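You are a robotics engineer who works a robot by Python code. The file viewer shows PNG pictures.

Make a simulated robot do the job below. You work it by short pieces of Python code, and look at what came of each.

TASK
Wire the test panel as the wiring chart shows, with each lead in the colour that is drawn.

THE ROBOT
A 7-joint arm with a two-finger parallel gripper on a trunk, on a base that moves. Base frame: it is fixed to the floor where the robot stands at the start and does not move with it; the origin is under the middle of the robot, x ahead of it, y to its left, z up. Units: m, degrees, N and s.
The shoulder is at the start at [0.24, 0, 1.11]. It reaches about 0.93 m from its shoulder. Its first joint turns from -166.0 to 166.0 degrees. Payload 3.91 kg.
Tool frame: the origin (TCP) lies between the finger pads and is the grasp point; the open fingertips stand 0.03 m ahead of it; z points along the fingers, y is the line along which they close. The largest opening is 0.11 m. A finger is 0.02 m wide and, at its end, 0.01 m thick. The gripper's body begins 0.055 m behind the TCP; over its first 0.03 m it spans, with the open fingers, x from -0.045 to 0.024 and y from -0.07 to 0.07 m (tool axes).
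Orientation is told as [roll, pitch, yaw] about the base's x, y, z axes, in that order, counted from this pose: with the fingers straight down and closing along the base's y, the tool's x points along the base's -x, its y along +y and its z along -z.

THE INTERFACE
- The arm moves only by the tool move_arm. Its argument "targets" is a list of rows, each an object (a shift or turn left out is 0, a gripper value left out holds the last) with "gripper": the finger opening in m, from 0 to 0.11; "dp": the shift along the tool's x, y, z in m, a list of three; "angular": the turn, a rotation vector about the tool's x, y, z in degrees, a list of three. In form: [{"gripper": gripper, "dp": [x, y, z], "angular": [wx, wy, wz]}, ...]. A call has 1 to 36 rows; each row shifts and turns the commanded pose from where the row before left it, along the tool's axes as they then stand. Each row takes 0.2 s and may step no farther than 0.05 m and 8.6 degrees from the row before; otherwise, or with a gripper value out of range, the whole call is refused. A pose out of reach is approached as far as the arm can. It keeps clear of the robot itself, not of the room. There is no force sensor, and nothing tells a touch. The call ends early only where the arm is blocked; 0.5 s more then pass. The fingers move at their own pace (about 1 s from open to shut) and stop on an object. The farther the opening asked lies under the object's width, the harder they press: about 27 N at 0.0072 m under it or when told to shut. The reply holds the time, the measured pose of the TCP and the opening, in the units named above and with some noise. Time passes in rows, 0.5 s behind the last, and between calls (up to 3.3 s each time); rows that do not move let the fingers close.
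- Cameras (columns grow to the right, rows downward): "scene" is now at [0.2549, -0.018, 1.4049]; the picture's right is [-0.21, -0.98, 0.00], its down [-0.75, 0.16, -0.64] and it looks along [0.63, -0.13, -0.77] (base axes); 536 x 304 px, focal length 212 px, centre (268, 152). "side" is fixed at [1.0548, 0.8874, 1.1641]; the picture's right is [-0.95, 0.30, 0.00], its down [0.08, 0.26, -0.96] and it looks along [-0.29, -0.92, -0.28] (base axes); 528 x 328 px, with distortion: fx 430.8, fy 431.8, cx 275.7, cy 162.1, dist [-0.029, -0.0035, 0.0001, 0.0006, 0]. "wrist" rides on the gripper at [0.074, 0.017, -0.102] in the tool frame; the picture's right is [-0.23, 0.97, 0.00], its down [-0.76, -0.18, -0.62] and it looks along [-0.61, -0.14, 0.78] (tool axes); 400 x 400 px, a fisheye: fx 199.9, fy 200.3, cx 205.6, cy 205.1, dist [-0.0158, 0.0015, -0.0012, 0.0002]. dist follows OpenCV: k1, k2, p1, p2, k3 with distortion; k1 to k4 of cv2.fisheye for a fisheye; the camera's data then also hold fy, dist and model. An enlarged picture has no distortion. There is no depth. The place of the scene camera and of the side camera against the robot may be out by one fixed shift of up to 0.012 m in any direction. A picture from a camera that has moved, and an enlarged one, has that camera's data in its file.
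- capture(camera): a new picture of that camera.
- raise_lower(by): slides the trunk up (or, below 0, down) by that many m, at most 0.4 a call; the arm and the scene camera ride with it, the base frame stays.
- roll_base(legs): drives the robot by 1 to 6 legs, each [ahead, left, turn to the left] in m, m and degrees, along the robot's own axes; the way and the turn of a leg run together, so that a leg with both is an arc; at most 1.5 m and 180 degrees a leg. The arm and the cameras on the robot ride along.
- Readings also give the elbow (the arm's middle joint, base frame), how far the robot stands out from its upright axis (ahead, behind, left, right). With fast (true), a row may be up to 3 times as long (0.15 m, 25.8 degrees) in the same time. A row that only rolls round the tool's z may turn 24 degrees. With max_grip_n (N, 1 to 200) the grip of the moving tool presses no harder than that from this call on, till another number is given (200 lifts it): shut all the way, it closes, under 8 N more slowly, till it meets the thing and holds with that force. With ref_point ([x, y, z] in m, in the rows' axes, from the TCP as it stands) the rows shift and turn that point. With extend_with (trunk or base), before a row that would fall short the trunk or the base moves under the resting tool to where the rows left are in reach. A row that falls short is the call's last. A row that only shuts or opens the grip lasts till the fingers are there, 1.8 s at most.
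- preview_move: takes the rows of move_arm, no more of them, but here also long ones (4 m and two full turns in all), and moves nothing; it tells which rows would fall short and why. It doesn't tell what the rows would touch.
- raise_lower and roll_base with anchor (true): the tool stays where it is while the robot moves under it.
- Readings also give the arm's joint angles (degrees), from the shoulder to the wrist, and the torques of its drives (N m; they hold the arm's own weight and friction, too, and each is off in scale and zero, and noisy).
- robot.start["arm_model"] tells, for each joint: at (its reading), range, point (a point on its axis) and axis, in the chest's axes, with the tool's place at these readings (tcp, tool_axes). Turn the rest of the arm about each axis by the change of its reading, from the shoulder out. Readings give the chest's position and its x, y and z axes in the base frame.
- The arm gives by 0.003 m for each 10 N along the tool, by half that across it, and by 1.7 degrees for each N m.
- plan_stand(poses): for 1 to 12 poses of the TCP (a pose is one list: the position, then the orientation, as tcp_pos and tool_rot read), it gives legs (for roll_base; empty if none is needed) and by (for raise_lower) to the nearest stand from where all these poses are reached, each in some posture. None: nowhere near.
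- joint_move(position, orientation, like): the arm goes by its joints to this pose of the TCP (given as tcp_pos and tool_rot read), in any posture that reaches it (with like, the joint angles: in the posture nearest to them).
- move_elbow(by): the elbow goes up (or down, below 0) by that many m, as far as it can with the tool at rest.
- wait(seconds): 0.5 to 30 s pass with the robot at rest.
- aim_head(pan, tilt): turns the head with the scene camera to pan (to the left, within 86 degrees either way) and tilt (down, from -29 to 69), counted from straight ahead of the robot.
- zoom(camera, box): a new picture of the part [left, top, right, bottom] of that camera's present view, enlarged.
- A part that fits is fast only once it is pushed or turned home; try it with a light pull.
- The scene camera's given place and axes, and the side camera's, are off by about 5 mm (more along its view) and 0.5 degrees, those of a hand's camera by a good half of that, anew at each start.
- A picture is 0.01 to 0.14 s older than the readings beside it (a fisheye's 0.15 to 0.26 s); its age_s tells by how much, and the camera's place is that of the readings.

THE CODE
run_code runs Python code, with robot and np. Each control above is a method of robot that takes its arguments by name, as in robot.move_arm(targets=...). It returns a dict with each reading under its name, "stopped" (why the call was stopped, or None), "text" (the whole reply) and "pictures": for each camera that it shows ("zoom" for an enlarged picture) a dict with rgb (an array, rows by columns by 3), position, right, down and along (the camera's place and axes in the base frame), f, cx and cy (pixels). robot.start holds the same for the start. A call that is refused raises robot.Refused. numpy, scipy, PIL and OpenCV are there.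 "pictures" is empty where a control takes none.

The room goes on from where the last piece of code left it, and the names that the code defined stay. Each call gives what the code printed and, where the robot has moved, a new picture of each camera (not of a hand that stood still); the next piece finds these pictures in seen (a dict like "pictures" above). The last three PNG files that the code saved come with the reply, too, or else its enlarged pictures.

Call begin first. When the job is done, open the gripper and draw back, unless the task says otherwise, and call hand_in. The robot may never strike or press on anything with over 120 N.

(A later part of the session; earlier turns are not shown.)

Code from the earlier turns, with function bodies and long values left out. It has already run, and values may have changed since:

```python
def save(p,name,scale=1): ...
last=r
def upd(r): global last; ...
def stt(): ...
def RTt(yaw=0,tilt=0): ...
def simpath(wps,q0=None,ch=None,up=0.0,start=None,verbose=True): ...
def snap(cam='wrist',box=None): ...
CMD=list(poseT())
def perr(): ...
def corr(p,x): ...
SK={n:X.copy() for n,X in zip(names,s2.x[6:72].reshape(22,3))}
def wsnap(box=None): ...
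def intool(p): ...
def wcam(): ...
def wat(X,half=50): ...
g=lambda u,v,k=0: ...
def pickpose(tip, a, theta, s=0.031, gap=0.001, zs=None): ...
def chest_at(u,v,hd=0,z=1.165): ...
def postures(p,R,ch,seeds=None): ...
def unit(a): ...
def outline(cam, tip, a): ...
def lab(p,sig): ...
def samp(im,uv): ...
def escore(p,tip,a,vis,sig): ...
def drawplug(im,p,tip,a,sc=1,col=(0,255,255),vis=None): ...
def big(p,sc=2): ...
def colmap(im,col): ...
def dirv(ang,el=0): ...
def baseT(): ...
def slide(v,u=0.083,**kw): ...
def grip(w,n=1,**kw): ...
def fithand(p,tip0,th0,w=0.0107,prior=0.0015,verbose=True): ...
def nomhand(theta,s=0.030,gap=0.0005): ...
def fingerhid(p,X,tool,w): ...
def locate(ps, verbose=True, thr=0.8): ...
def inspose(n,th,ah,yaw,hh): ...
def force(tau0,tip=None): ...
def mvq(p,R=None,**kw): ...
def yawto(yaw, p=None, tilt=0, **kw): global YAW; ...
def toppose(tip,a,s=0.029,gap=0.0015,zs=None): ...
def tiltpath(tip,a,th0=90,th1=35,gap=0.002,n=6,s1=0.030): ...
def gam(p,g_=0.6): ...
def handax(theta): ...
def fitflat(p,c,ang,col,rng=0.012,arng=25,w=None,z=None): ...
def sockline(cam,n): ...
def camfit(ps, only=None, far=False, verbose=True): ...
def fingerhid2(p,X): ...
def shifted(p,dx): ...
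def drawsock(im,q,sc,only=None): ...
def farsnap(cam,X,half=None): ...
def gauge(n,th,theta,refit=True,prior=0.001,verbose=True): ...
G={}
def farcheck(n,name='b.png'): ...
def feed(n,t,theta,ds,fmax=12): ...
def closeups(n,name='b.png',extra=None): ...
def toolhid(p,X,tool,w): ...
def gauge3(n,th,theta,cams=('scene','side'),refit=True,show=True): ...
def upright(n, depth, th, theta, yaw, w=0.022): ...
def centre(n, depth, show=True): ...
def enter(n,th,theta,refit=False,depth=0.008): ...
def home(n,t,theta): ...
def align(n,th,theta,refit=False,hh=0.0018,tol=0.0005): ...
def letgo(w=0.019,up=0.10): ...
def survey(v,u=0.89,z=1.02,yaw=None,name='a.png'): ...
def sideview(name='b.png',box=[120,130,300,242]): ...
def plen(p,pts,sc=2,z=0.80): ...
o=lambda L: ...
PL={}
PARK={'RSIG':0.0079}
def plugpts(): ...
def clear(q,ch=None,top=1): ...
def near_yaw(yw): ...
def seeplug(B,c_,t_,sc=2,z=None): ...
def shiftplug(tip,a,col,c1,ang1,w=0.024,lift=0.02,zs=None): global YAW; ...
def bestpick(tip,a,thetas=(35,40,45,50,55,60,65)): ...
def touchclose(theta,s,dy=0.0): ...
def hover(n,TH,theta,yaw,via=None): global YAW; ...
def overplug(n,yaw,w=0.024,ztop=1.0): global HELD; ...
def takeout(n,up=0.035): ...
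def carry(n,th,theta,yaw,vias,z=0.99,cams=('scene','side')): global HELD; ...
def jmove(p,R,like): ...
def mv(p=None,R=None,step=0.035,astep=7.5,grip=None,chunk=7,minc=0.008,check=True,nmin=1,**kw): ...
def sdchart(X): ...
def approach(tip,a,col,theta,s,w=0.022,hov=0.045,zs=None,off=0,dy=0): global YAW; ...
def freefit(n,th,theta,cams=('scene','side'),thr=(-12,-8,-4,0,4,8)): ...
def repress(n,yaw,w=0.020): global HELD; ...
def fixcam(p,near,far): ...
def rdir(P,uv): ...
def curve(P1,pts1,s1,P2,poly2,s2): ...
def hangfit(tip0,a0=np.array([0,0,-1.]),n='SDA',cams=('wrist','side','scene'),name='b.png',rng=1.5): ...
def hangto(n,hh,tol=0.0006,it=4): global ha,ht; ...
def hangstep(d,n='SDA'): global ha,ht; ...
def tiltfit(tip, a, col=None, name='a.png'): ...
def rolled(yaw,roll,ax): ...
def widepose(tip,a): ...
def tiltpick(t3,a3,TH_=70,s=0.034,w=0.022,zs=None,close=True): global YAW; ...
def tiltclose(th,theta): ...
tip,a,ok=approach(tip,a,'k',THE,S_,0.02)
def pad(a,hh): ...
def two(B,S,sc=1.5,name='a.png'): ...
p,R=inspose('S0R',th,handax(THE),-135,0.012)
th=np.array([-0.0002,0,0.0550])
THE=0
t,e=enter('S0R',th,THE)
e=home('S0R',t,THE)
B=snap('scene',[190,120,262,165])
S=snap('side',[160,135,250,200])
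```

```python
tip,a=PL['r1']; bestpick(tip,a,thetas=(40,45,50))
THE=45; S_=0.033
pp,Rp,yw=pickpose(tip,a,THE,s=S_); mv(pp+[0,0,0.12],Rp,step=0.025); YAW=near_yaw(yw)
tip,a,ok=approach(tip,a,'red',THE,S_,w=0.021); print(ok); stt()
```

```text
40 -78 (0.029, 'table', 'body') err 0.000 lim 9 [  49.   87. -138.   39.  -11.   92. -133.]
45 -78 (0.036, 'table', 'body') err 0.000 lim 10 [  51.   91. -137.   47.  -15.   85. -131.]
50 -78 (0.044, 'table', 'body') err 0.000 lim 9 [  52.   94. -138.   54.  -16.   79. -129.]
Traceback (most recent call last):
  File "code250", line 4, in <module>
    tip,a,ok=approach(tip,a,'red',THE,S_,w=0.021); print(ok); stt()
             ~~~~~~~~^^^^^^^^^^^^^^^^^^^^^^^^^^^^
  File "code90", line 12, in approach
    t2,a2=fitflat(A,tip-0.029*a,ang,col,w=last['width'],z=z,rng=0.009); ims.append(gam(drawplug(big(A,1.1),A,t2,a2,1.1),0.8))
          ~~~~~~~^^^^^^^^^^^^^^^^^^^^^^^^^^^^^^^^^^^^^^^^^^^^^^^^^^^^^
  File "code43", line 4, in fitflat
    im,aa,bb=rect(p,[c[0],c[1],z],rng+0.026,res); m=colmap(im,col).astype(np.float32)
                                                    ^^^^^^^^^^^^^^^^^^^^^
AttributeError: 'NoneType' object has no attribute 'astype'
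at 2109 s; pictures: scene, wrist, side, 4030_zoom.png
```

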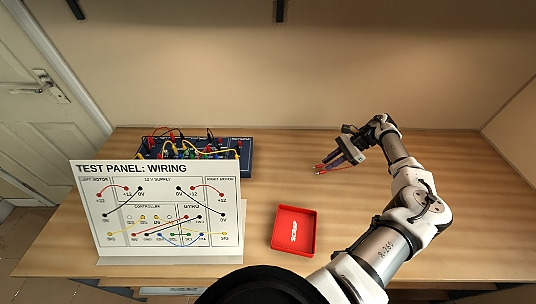

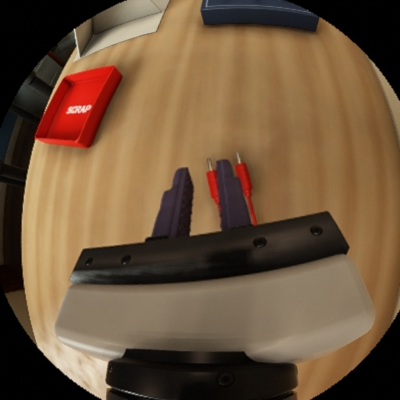

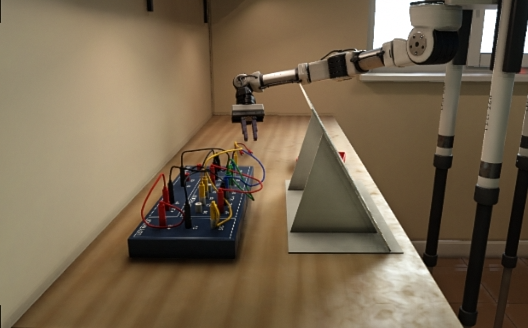

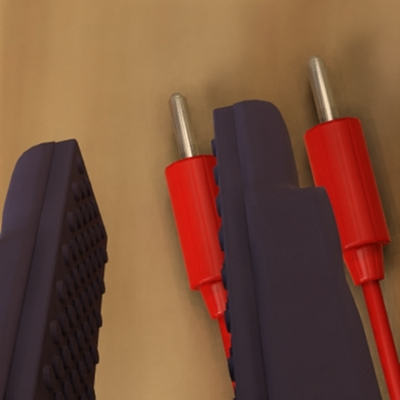

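```python
tip,a,ok=approach(tip,a,'r',THE,S_,w=0.021); print(ok); stt()
```

```text
fitflat edge 0.34 tip [ 0.8212 -0.2144  0.804 ] ang 106.6
fitflat edge 0.34 tip [ 0.8217 -0.216   0.804 ] ang 106.8
force [-0.5  1.9  4.3] (array([ 1.5, -2.8, -0.2]), array([ 0.21, -0.01,  0.26]))
fitflat edge 0.33 tip [ 0.8228 -0.2157  0.804 ] ang 105.7
grasp point off mm [ 1.2 -0.   3.1] deg -1.1
True
t 2112.4 T tcp [ 0.8368 -0.2639  0.8281] z [-0.207  0.679 -0.705] x [-0.207  0.673  0.71 ] w 0.0208 q [54.5, 75.0, -95.3, 39.3, -57.5, 99.9, -122.8] elb [ 0.553 -0.283  1.07 ] wr [ 0.88  -0.402  0.972]
at 2112 s; pictures: scene, wrist, side, a.png
```

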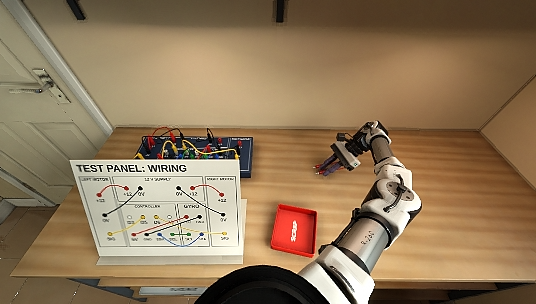

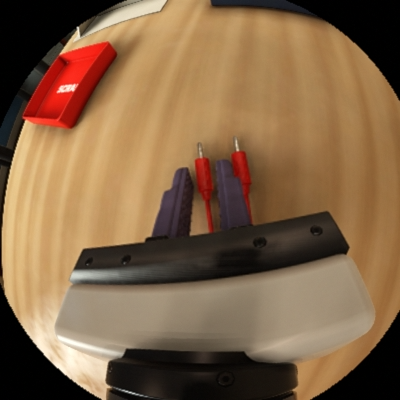

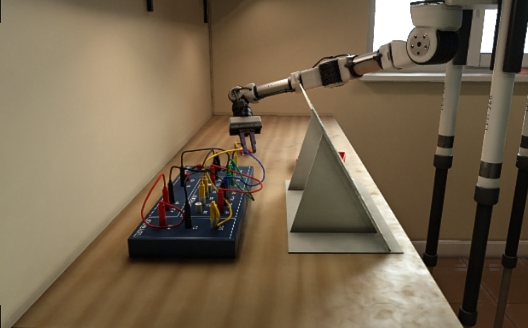

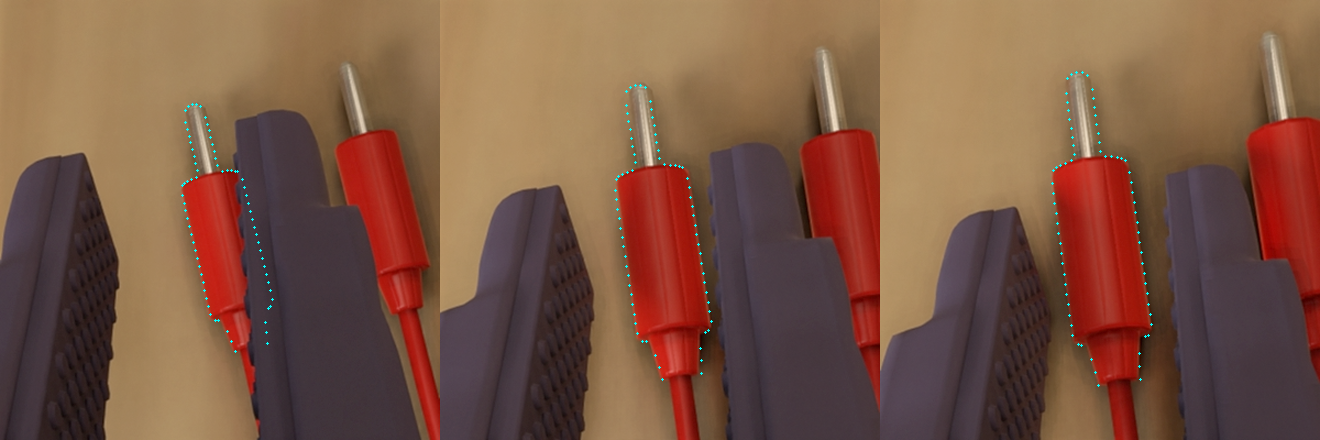

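```python
mvq(CMD[0]+[0,0,0.004]); mvq(CMD[0]+a*0.0025); mvq(CMD[0]-[0,0,0.003]); print(perr())
TH=touchclose(THE,S_,G['dy']); stt()
```

```text
(array([ 0.5, -1.7,  0.1]), array([-0.08, -0.1 ,  0.26]))
touch  -0.6 0.2 1.5 w 0.0101 0.0101
fithand 0.314 [ 1.4  -0.37 -1.07  0.09  0.15] tip [0.0172 0.0002 0.0514] theta 42.9
fithand 0.388 [ 1.33 -0.4  -0.17  0.05 -0.06] tip [ 0.0178 -0.      0.0508] theta 44.7
w 0.0101
TH [0.0178 0.     0.0501] slide mm 0.9
t 2118.3 T tcp [ 0.8349 -0.2619  0.8783] z [-0.204  0.678 -0.706] x [-0.206  0.675  0.708] w 0.0101 q [58.7, 79.5, -95.6, 48.4, -54.3, 100.0, -117.0] elb [ 0.533 -0.307  1.095] wr [ 0.877 -0.399  1.023]
at 2118 s; pictures: scene, wrist, side, c.png
```

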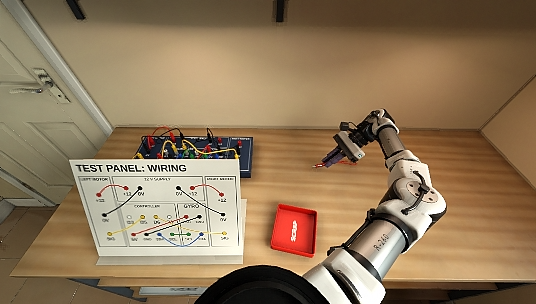

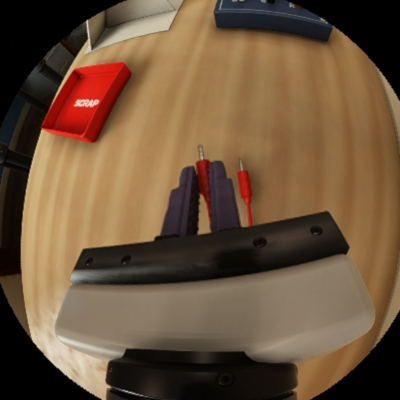

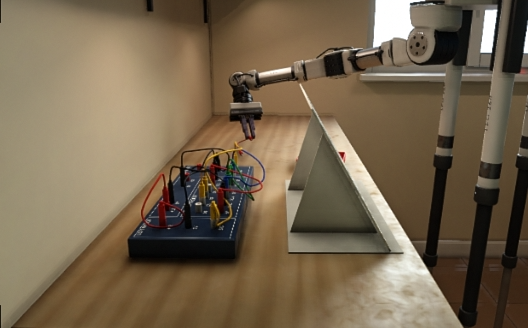

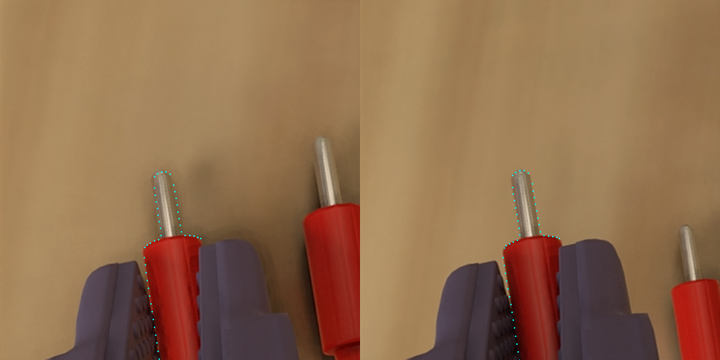

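```python
mv([0.82,-0.24,0.98],RTt(YAW,-30),step=0.025); mv([0.76,-0.21,1.10],RTt(YAW,0),step=0.025); upd(robot.wait(seconds=0.6)); stt()
yawto(-270,[0.70,-0.21,1.17],step=0.025); stt()
mv([0.73,-0.17,1.16],RTt(-270,35),step=0.02); mv([0.79,-0.13,1.14],RTt(-270,45),step=0.02); upd(robot.wait(seconds=1.5)); stt(); print(clear(last['joint angles'],top=3))
B=snap('scene',[230,60,410,230]); S=snap('side',[170,10,350,200]); two(B,S)
```

```text
t 2122.1 T tcp [ 0.7589 -0.2118  1.1003] z [-0.008  0.002 -1.   ] x [-0.218  0.976  0.003] w 0.0101 q [78.3, 110.7, -84.8, 104.3, -68.5, 89.9, -75.9] elb [ 0.422 -0.345  1.296] wr [ 0.76  -0.211  1.305]
t 2129.6 T tcp [ 0.6991 -0.2125  1.169 ] z [ 0.003 -0.002 -1.   ] x [ 0.002 -1.     0.002] w 0.0102 q [87.3, 112.2, -72.7, 110.1, -63.2, 97.3, 117.8] elb [ 0.371 -0.35   1.313] wr [ 0.698 -0.211  1.374]
t 2134.0 T tcp [ 0.7895 -0.1321  1.1378] z [-0.002  0.706 -0.708] x [ 0.004 -0.708 -0.706] w 0.0102 q [74.4, 91.7, -74.3, 93.5, -45.5, 88.0, 114.5] elb [ 0.449 -0.359  1.186] wr [ 0.789 -0.276  1.283]
[(0.051, 'shelf', 'wrist'), (0.217, 'br2', 'body'), (0.227, 'wall', 'body')]
(456, 804, 3) (492, 792, 3)
at 2134 s; pictures: scene, wrist, side, a.png
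```

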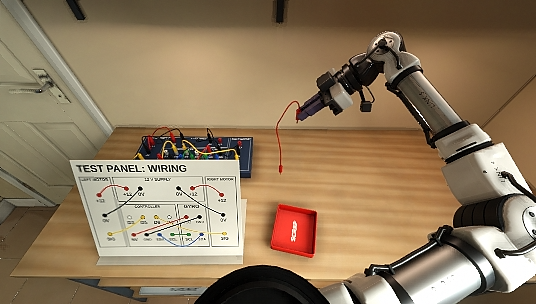

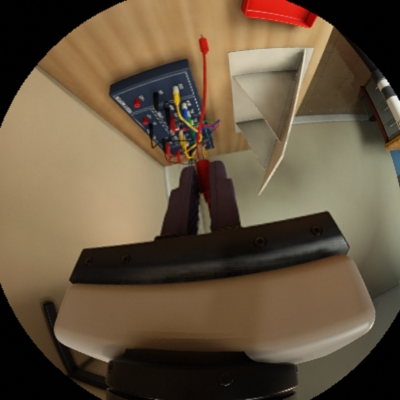

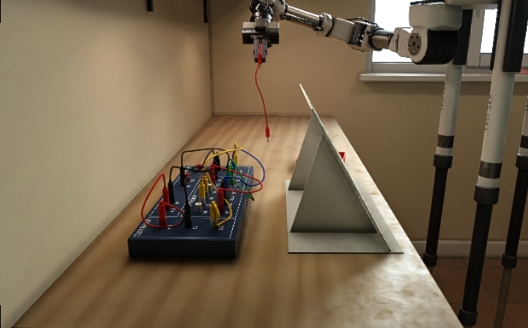

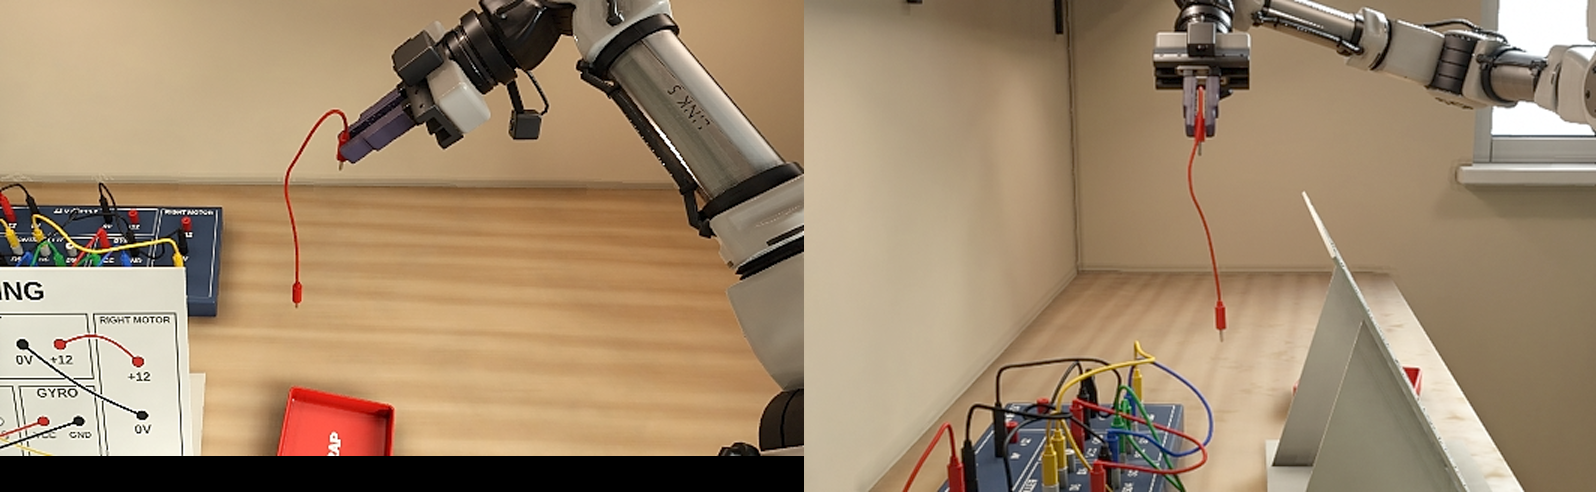

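```python
R45=RTt(-270,45)
mv([0.85,-0.145,1.10],R45,step=0.02); mv([0.922,-0.15,1.07],R45,step=0.015); upd(robot.wait(seconds=1.5))
mv([0.922,-0.145,1.045],R45,step=0.008); mv([0.922,-0.11,1.02],R45,step=0.01); mv([0.93,-0.06,0.99],R45,step=0.012)
mv([0.948,-0.03,0.975],R45,step=0.012); mv([0.952,0.01,0.968],R45,step=0.012); upd(robot.wait(seconds=0.8)); stt()
B=snap('scene',[190,100,310,190]); S=snap('side',[140,90,290,220]); two(B,S)
```

```text
t 2147.5 T tcp [0.9508 0.008  0.9672] z [-0.002  0.706 -0.708] x [ 0.004 -0.708 -0.706] w 0.0102 q [43.3, 82.0, -86.2, 66.2, -56.2, 74.8, 106.3] elb [ 0.604 -0.242  1.115] wr [ 0.951 -0.136  1.113]
(456, 804, 3) (492, 792, 3)
at 2148 s; pictures: scene, wrist, side, a.png
```

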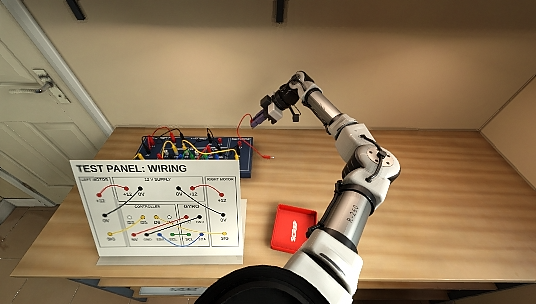

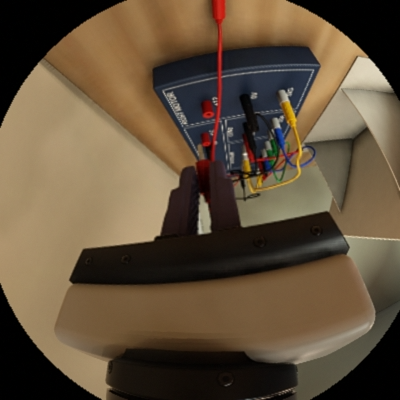

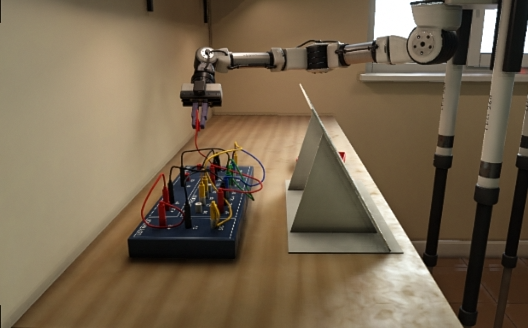

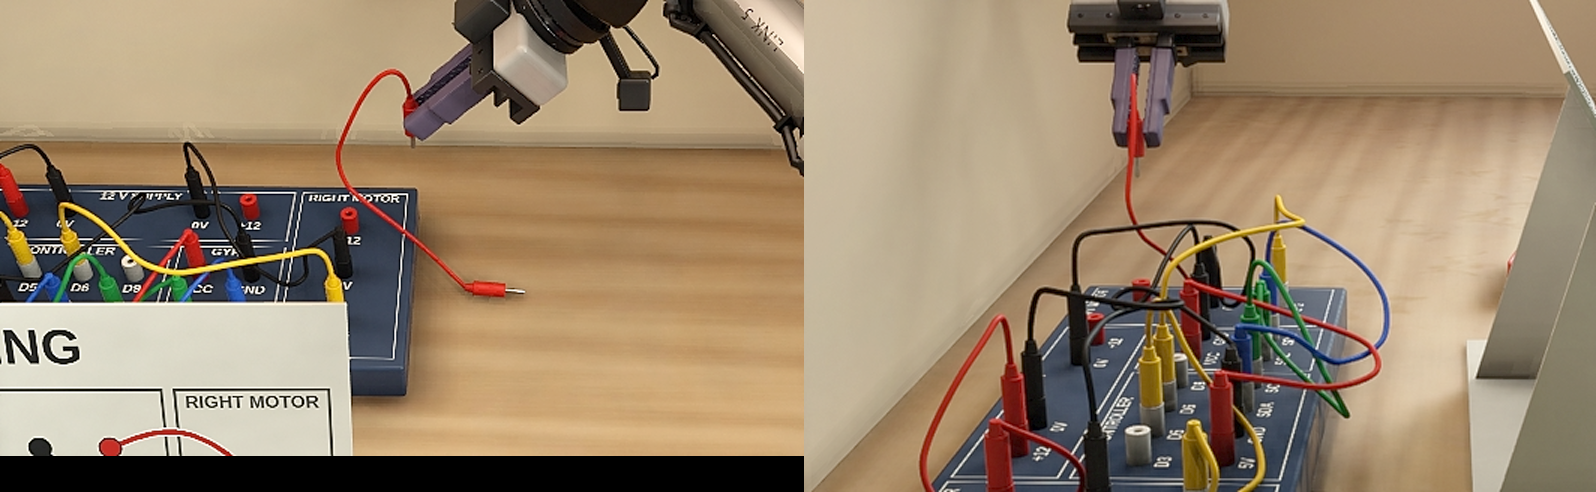

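```python
HELD=None
pi,Ri=inspose('R12',TH,handax(THE),-270,0.012)
mv(pi+[0.014,-0.015,0.025],Ri,step=0.012); mv(pi+[0.008,0,0.004],Ri,step=0.01); mv(pi,Ri,step=0.01); upd(robot.wait(seconds=0.5)); stt(); print(clear(last['joint angles'],top=2))
e,t,a,im=gauge4('R12',TH,THE,['S12R','R12','D9'])
print('3-view tip in hand',G['Rt'].T@(G['tipw']-G['Pt']),'theta %.1f'%np.degrees(np.arcsin((G['Rt'].T@G['axw'])[0])))
```

```text
t 2151.1 T tcp [0.9388 0.0591 0.9142] z [-0.002  0.706 -0.708] x [ 0.004 -0.708 -0.706] w 0.0102 q [41.4, 77.4, -88.7, 70.2, -60.3, 68.0, 108.9] elb [ 0.61  -0.232  1.088] wr [ 0.941 -0.086  1.061]
[(0.063, 'plugs', 'body'), (0.075, 'wall', 'body')]
tip-socket mm [-2.2 -4.7 10.5] axis [-0.    -0.003 -1.   ] camfix [-1.5 -2.  -1.7] 0.39
scene [-7.3 -8.9  5.5] 0.46
side [ 2.9 -3.  10.5] 0.34
  3-view [-1.8 -2.3  9.2] axis [-0.001  0.03  -1.   ] bias [ 0.4  2.4 -1.3 -0.9] [('scene', 23), ('side', 71)]
3-view tip in hand [ 0.0171 -0.0004  0.0527] theta 43.1
at 2152 s; pictures: scene, wrist, side, b.png
```

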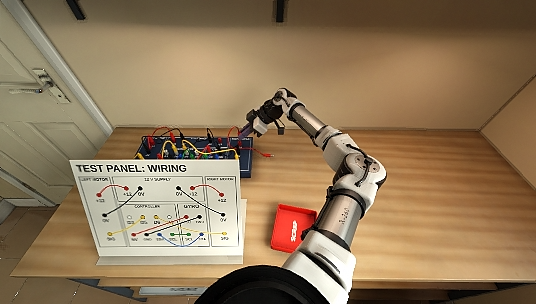

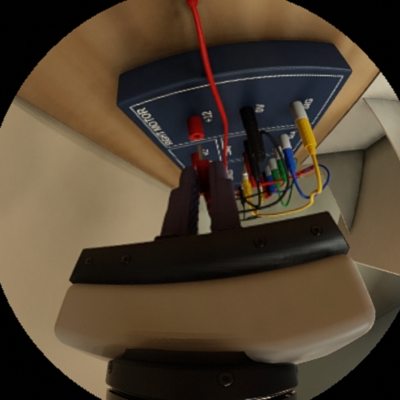

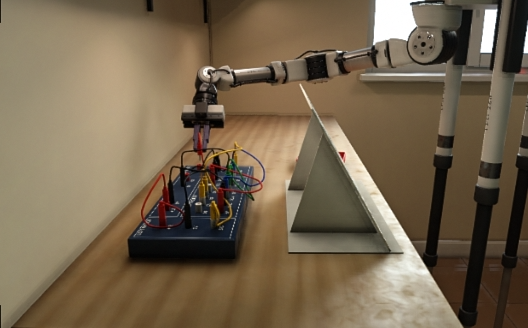

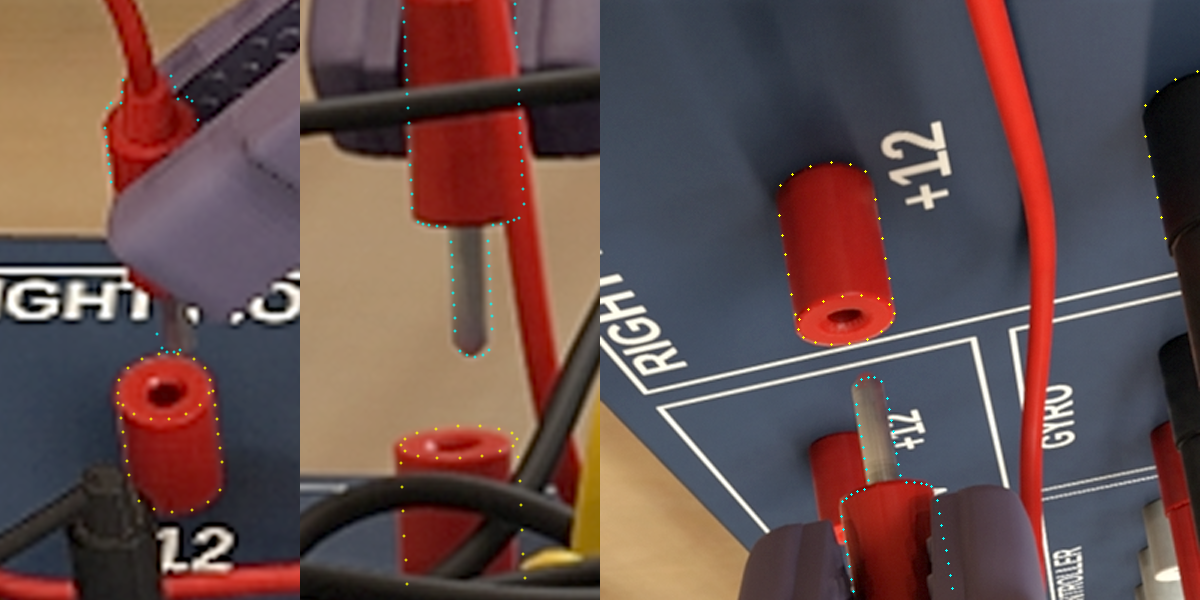

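```python
TH=np.array([0.0177,0,0.0517]); THE=44.7
t,e=enter('R12',TH,THE); print(e)
```

```text
tip-socket mm [-2.3 -3.4  9.4] axis [-0.     0.003 -1.   ] camfix [-1.6 -2.  -1.7] 0.39
tip-socket mm [0.5 0.3 0.6] axis [-0.     0.004 -1.   ] camfix [ 0.2 -2.3 -1.1] 0.37
tip-socket mm [1.  0.  1.5] axis [-0.     0.004 -1.   ] camfix [-0.1 -1.4 -1.8] 0.37
tip-socket mm [-0.6 -0.5  1. ] axis [-0.     0.004 -1.   ] camfix [-0.2 -1.6 -1.9] 0.38
tip-socket mm [-0.8  0.7  2.5] axis [-0.     0.003 -1.   ] camfix [-0.4 -1.9 -1.5] 0.38
tip-socket mm [-0.1  0.3  2. ] axis [-0.     0.005 -1.   ] camfix [-1.  -1.2 -1. ] 0.38
enter  1:[-1. -0.  1.] 3:[-2. -2.  3.] 5:[-4. -3.  3.]
tip-socket mm [-0.1 -0.  -4.5] axis [-0.004  0.004 -1.   ] camfix [-1.3 -1.3 -1.7] 0.37
tip-socket mm [-0.1  0.1 -7.4] axis [-0.004  0.006 -1.   ] camfix [-0.5 -2.9 -1.9] 0.35
[-0.0001  0.0001 -0.0074]
at 2166 s; pictures: scene, wrist, side, a.png
```

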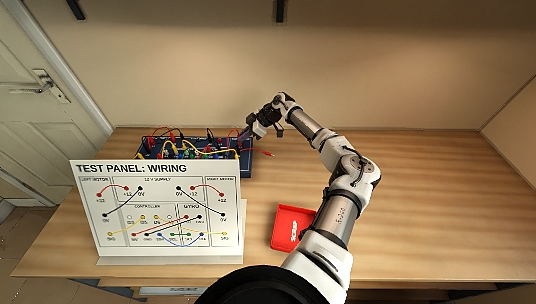

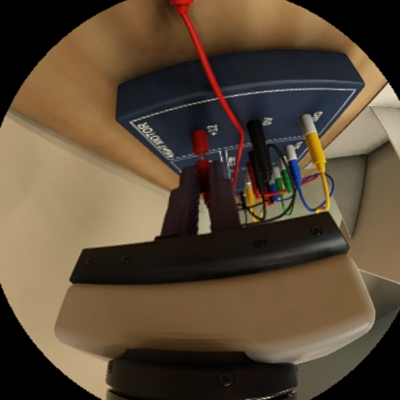

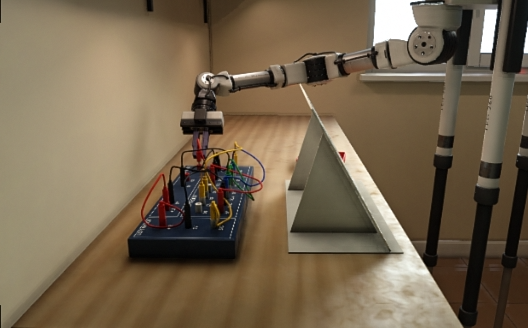

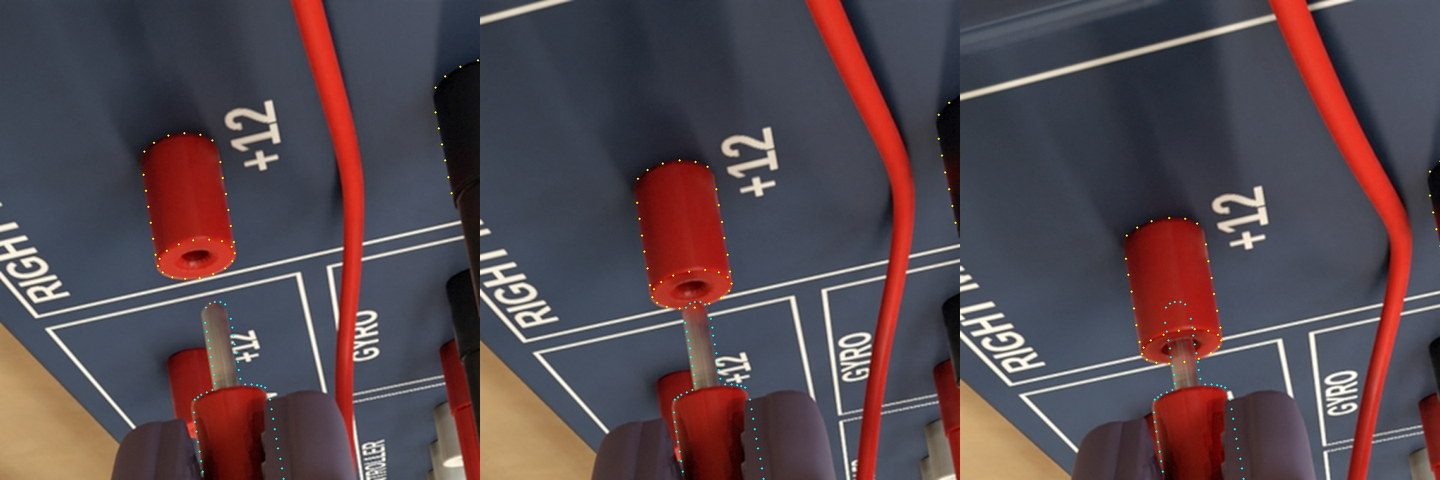

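```python
PARK['R12']=-e[2]; letgo(0.021,0.09); mv([0.935,0.0,1.02],step=0.02); upd(robot.wait(seconds=0.5))
B=snap('scene',[200,110,300,180]); S=snap('side',[160,120,270,210]); two(B,S,1.3,'c.png')
mv([0.935,0.05,1.01],RTt(-270,0),step=0.02); stt()
A=wat(SK['R12']+[0,0.02,0.03],70); save(gam(big(A,1.6),0.7),'b.png')
```

```text
0.0214
(395, 697, 3) (426, 686, 3)
t 2172.1 T tcp [0.9341 0.0486 1.0106] z [-0.003 -0.004 -1.   ] x [ 0.003 -1.     0.003] w 0.0214 q [29.6, 103.0, -100.2, 73.9, -74.5, 84.3, 131.9] elb [ 0.644 -0.166  1.245] wr [0.935 0.05  1.216]
at 2172 s; pictures: scene, wrist, side, c.png, b.png
```

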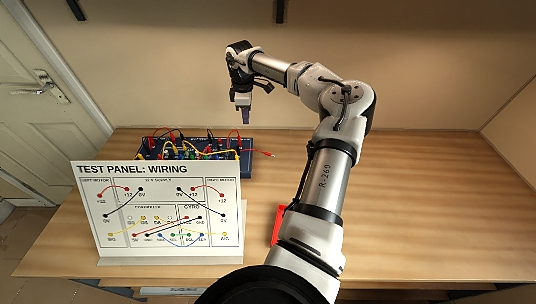

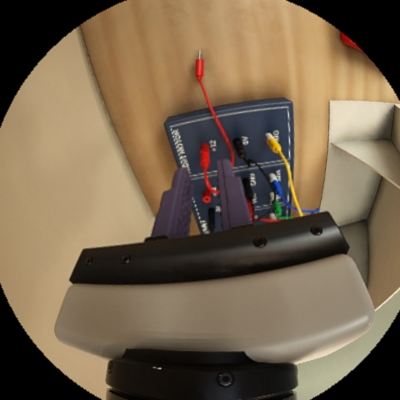

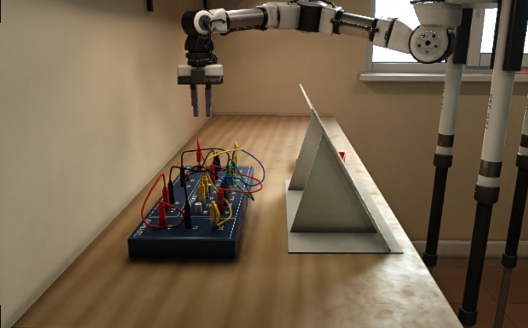

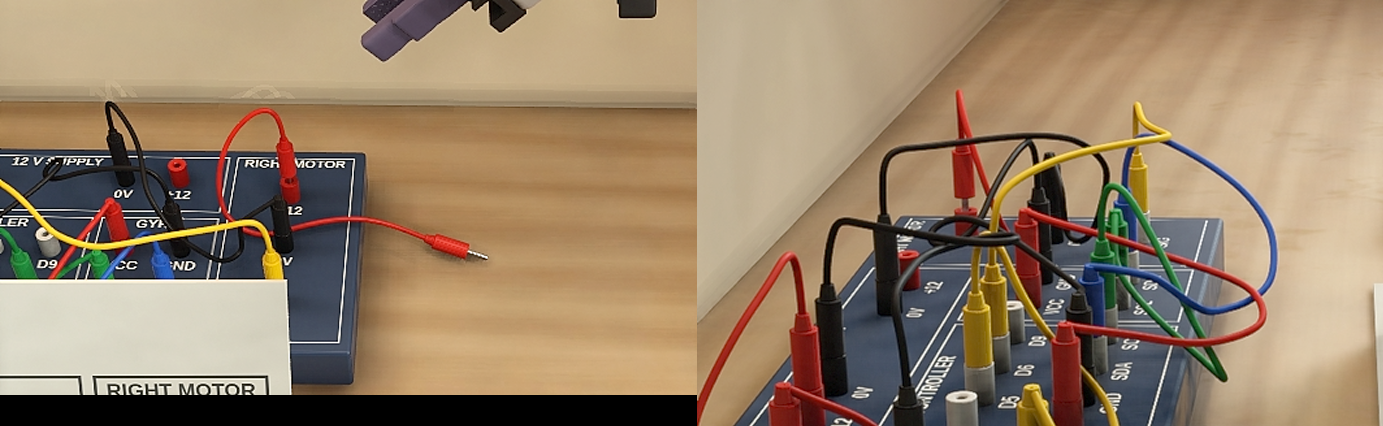

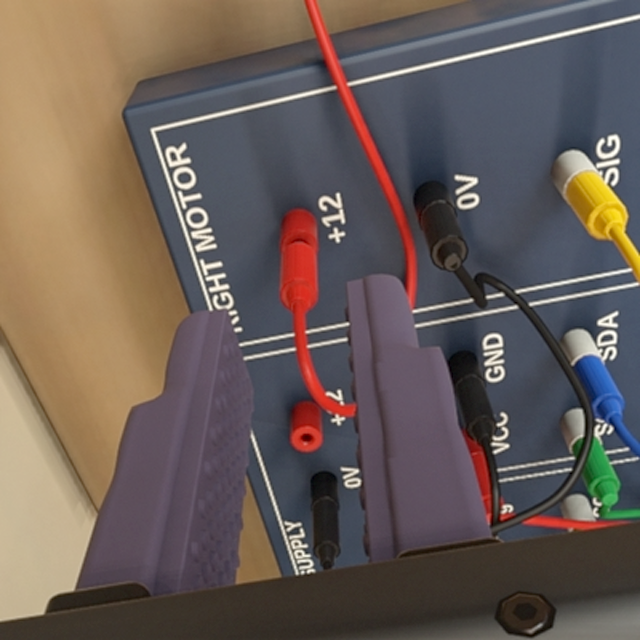

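```python
overplug('R12',-270,w=0.023,ztop=1.0); stt()
print(G['e'])
if np.hypot(*G['e'][:2])<0.0015:
    th,THE=takeout('R12',up=0.04); stt()
```

```text
tip-socket mm [-1.6 -3.3 19.9] axis [ 0.001 -0.003 -1.   ] camfix [-0.7 -0.9 -0.2] 0.43
tip-socket mm [-0.7  1.6 -6.5] axis [ 0.003 -0.003 -1.   ] camfix [-1.6 -1.6 -0.1] 0.41
tip-socket mm [ 0.3 -0.5 -6.5] axis [ 0.003 -0.003 -1.   ] camfix [-0.3 -0.5 -0.5] 0.41
tip-socket mm [ 0.3 -0.5 -8.8] axis [ 0.003 -0.003 -1.   ] camfix [-1.9 -2.1 -1.1] 0.42
t 2178.9 T tcp [0.9424 0.0862 0.9024] z [ 0.002 -0.003 -1.   ] x [ 0.003 -1.     0.003] w 0.0235 q [23.3, 94.5, -106.4, 69.7, -80.1, 76.4, 134.2] elb [ 0.666 -0.134  1.186] wr [0.942 0.088 1.108]
[ 0.0003 -0.0005 -0.0088]
0.0106 0.0106
tip-socket mm [ 0.   0.8 -7.6] axis [ 0.003 -0.002 -1.   ] camfix [-0.4 -2.3 -0.5] 0.41
pull  [ 3.  3. -3.] [ 1.  0. -0.] [ 1.  0. -1.] [ 1.  0. -0.] [ 1.  0. -1.]
fithand 0.331 [ 0.06  0.06  0.61 -0.04  0.01] tip [ 0.0015 -0.      0.0538] theta 1.2
from socket [0.0008 0.     0.0537] -> tip [0.0009 0.     0.0549] theta 1.2
t 2185.1 T tcp [0.9402 0.0845 0.9434] z [ 0.002 -0.002 -1.   ] x [ 0.003 -1.     0.002] w 0.0107 q [24.3, 97.9, -104.3, 71.1, -78.0, 79.3, 134.3] elb [ 0.661 -0.141  1.205] wr [0.94  0.086 1.15 ]
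at 2185 s; pictures: scene, wrist, side, a.png, c.png
```

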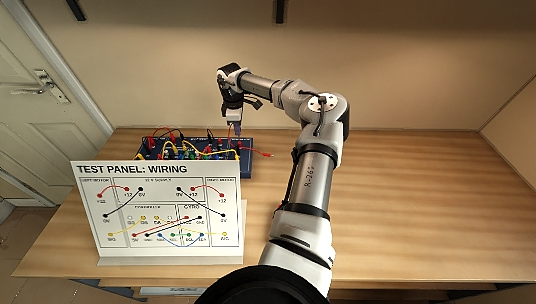

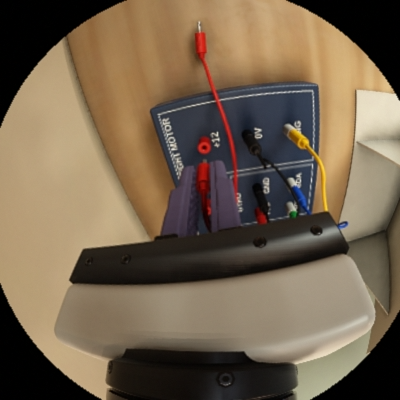

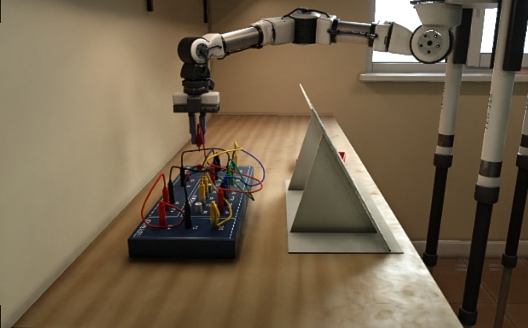

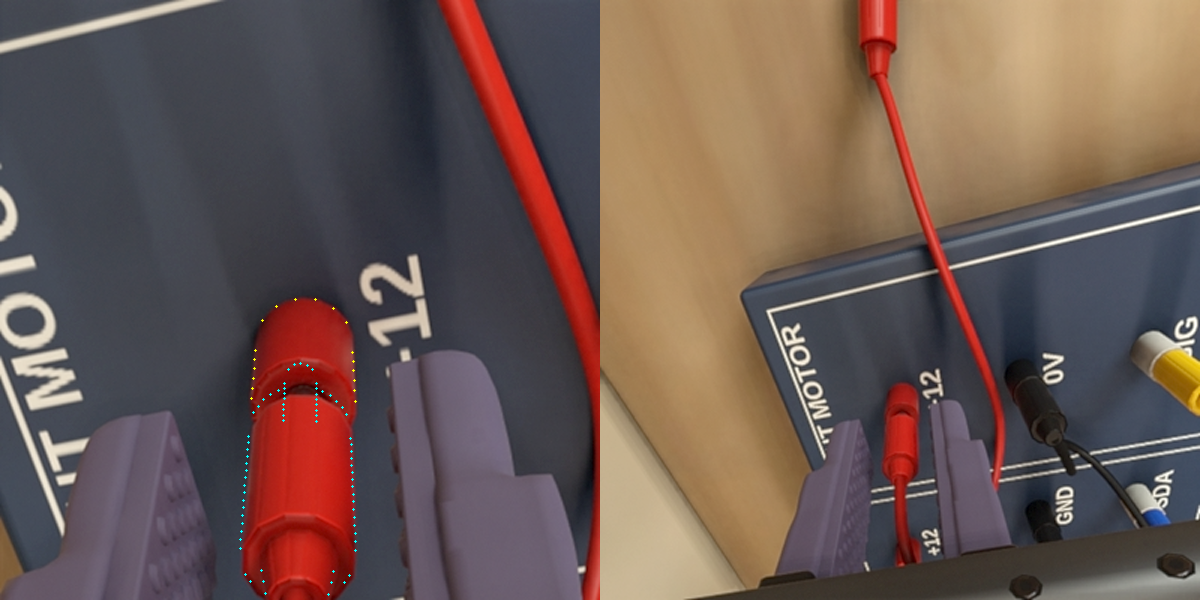

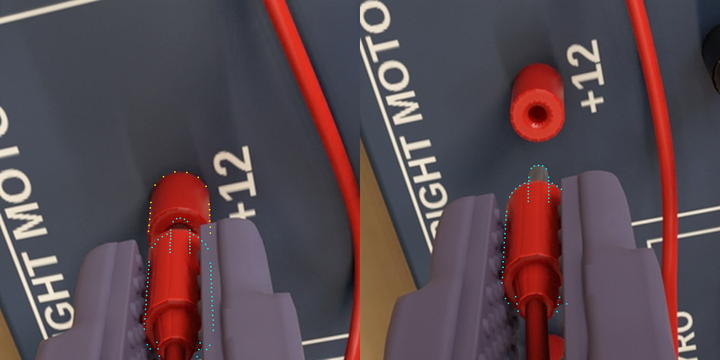

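```python
HELD=None
yawto(-225,[0.945,0.088,0.95],step=0.02); yawto(-180,[0.945,0.092,0.95],step=0.02); yawto(-135,[0.947,0.105,0.948],step=0.02); yawto(-100,[0.955,0.13,0.942],step=0.015); upd(robot.wait(seconds=0.6)); stt()
B=snap('scene',[190,105,290,175]); S=snap('side',[160,110,265,200]); two(B,S,1.5,'a.png')
```

```text
t 2192.9 T tcp [0.9532 0.1286 0.9394] z [ 0.  0. -1.] x [0.17  0.985 0.   ] w 0.0107 q [17.7, 92.9, -98.5, 63.5, -83.7, 83.8, -35.1] elb [ 0.677 -0.1    1.181] wr [0.954 0.131 1.146]
(456, 804, 3) (492, 792, 3)
at 2193 s; pictures: scene, wrist, side, a.png
```

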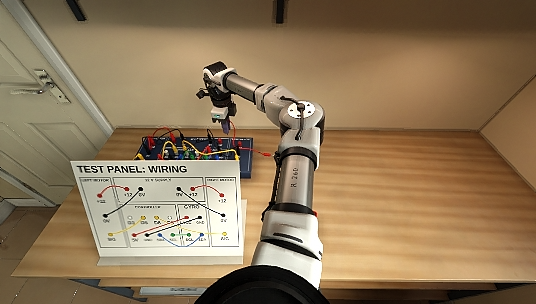

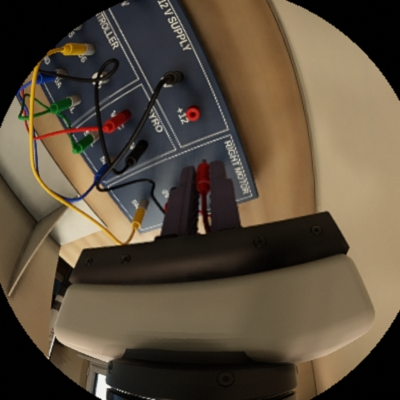

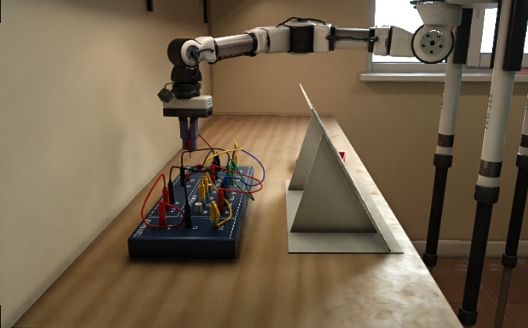

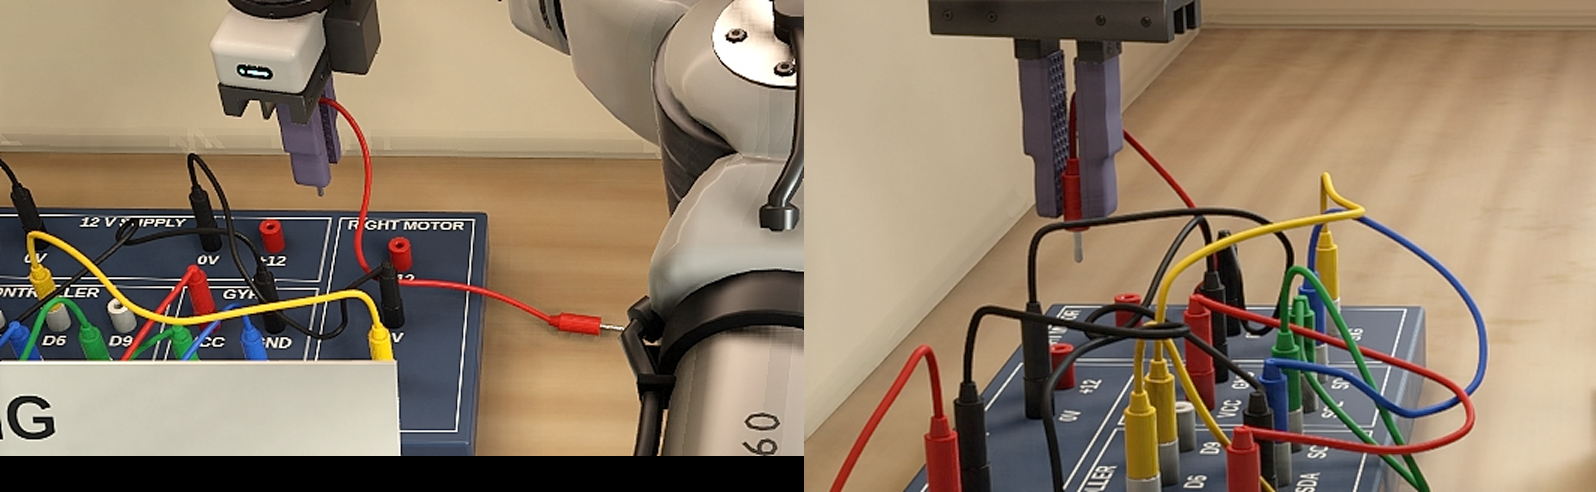

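```python
p,R=inspose('S12R',th,handax(THE),-100,0.012)
print(simpath([(p,R)],verbose=False)[0][:3])
mv([p[0]+0.002,p[1]-0.012,0.928],R,step=0.012); mv(p,R,step=0.008); stt(); print(clear(last['joint angles'],top=3))
e,t,a,im=gauge4('S12R',th,THE,['S12R','R12','D9'])
print('3-view tip in hand',G['Rt'].T@(G['tipw']-G['Pt']),'theta %.1f'%np.degrees(np.arcsin((G['Rt'].T@G['axw'])[0])))
```

```text
((0.049, 'plugs', 'body'), np.float64(1.7740770449712015e-06), np.float64(31.37825073466975))
t 2196.0 T tcp [0.9541 0.1661 0.9201] z [-0.    -0.021 -1.   ] x [ 0.17   0.985 -0.021] w 0.0107 q [2.1, 109.3, -138.1, 59.0, -45.3, 65.2, -42.7] elb [ 0.674 -0.013  1.258] wr [0.954 0.171 1.126]
[(0.047, 'plugs', 'body'), (0.058, 'wall', 'body'), (0.08, 'plugs', 'neck')]
tip-socket mm [-2.7 -0.8  8.8] axis [ 0.003  0.    -1.   ] camfix [ 0.1  1.1 -1.5] 0.41
scene [-9.4 -9.9  7.6] 0.46
side [ 0.   9.8 14.3] 0.36
  3-view [-2.1 -0.1 10.3] axis [ 0.006  0.017 -1.   ] bias [0.5 0.7 1.4 0.5] [('side', 55)]
3-view tip in hand [0.0017 0.0004 0.0535] theta 2.2
at 2197 s; pictures: scene, wrist, side, b.png
```

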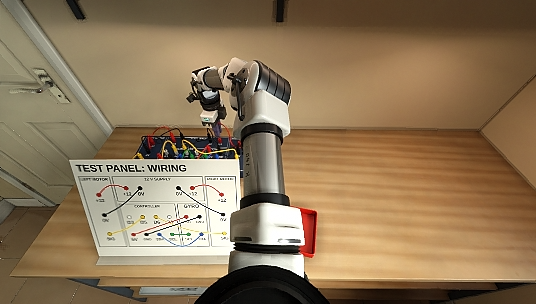

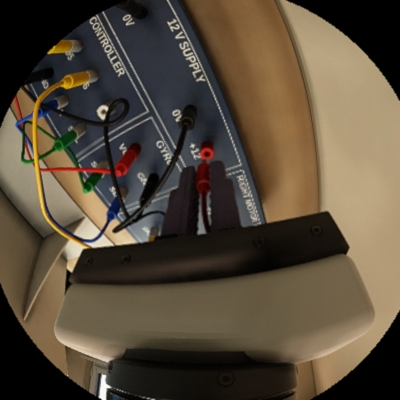

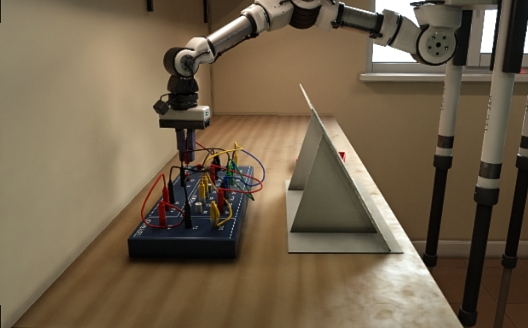

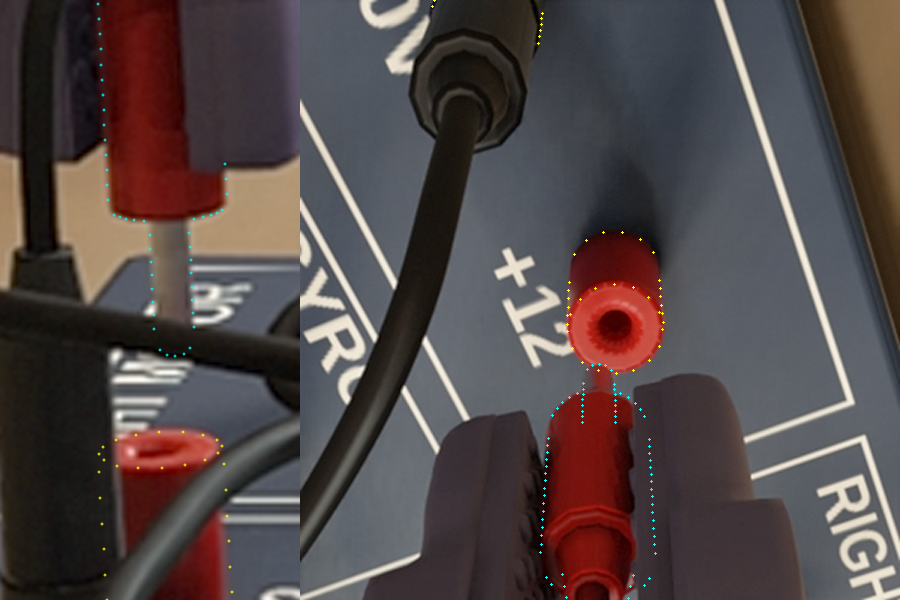

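```python
th=np.array([0.0012,0,0.0542]); THE=1.3
t,e=enter('S12R',th,THE); e=home('S12R',t,THE); print(e); stt()
B=snap('scene',[190,105,290,175]); S=snap('side',[160,120,260,200]); two(B,S,1.3,'b.png')
```

```text
tip-socket mm [-2.6 -0.5  9.6] axis [ 0.003  0.002 -1.   ] camfix [ 0.1  1.1 -1.4] 0.41
tip-socket mm [ 0.9 -0.8  3.6] axis [ 0.003  0.    -1.   ] camfix [ 0.4  0.6 -1.1] 0.40
tip-socket mm [ 0.2 -0.5 -0.6] axis [ 0.002  0.003 -1.   ] camfix [ 0.7  0.6 -2.1] 0.40
enter  1:[-0. -0.  0.] 3:[-0. -0.  1.] 5:[-1. -1.  2.]
tip-socket mm [ 0.1 -0.2 -4.8] axis [ 0.003  0.    -1.   ] camfix [ 0.3  0.5 -2.7] 0.40
tip-socket mm [ 0.  -0.2 -5.9] axis [-0.    -0.001 -1.   ] camfix [-1.5 -0.2 -1.3] 0.39
tip-socket mm [ 0.1 -0.2 -9.1] axis [ 0.003  0.001 -1.   ] camfix [ 0.7  0.  -1.9] 0.39
home  12:4 14:6 16:8 18:9 20:8 22:8 24:11 26:12 28:15
tip-socket mm [  0.3  -0.  -15.5] axis [ 0.004  0.    -1.   ] camfix [ 0.8 -0.2 -1.6] 0.41
tip-socket mm [  0.3  -0.  -15.3] axis [ 0.002 -0.003 -1.   ] camfix [-0.3  0.2  0.6] 0.42
light pull -4.5 N, moved 0.3 mm
tip-socket mm [  0.3  -0.  -15.5] axis [ 0.001  0.001 -1.   ] camfix [-0.3  0.6 -0.3] 0.42
[ 0.0003 -0.     -0.0155]
t 2213.5 T tcp [0.9569 0.1667 0.8944] z [-0.002 -0.019 -1.   ] x [ 0.17   0.985 -0.019] w 0.0107 q [6.0, 102.0, -125.4, 57.2, -59.7, 69.5, -38.7] elb [ 0.677 -0.031  1.212] wr [0.958 0.171 1.101]
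(395, 697, 3) (426, 686, 3)
at 2214 s; pictures: scene, wrist, side, a.png, b.png
```

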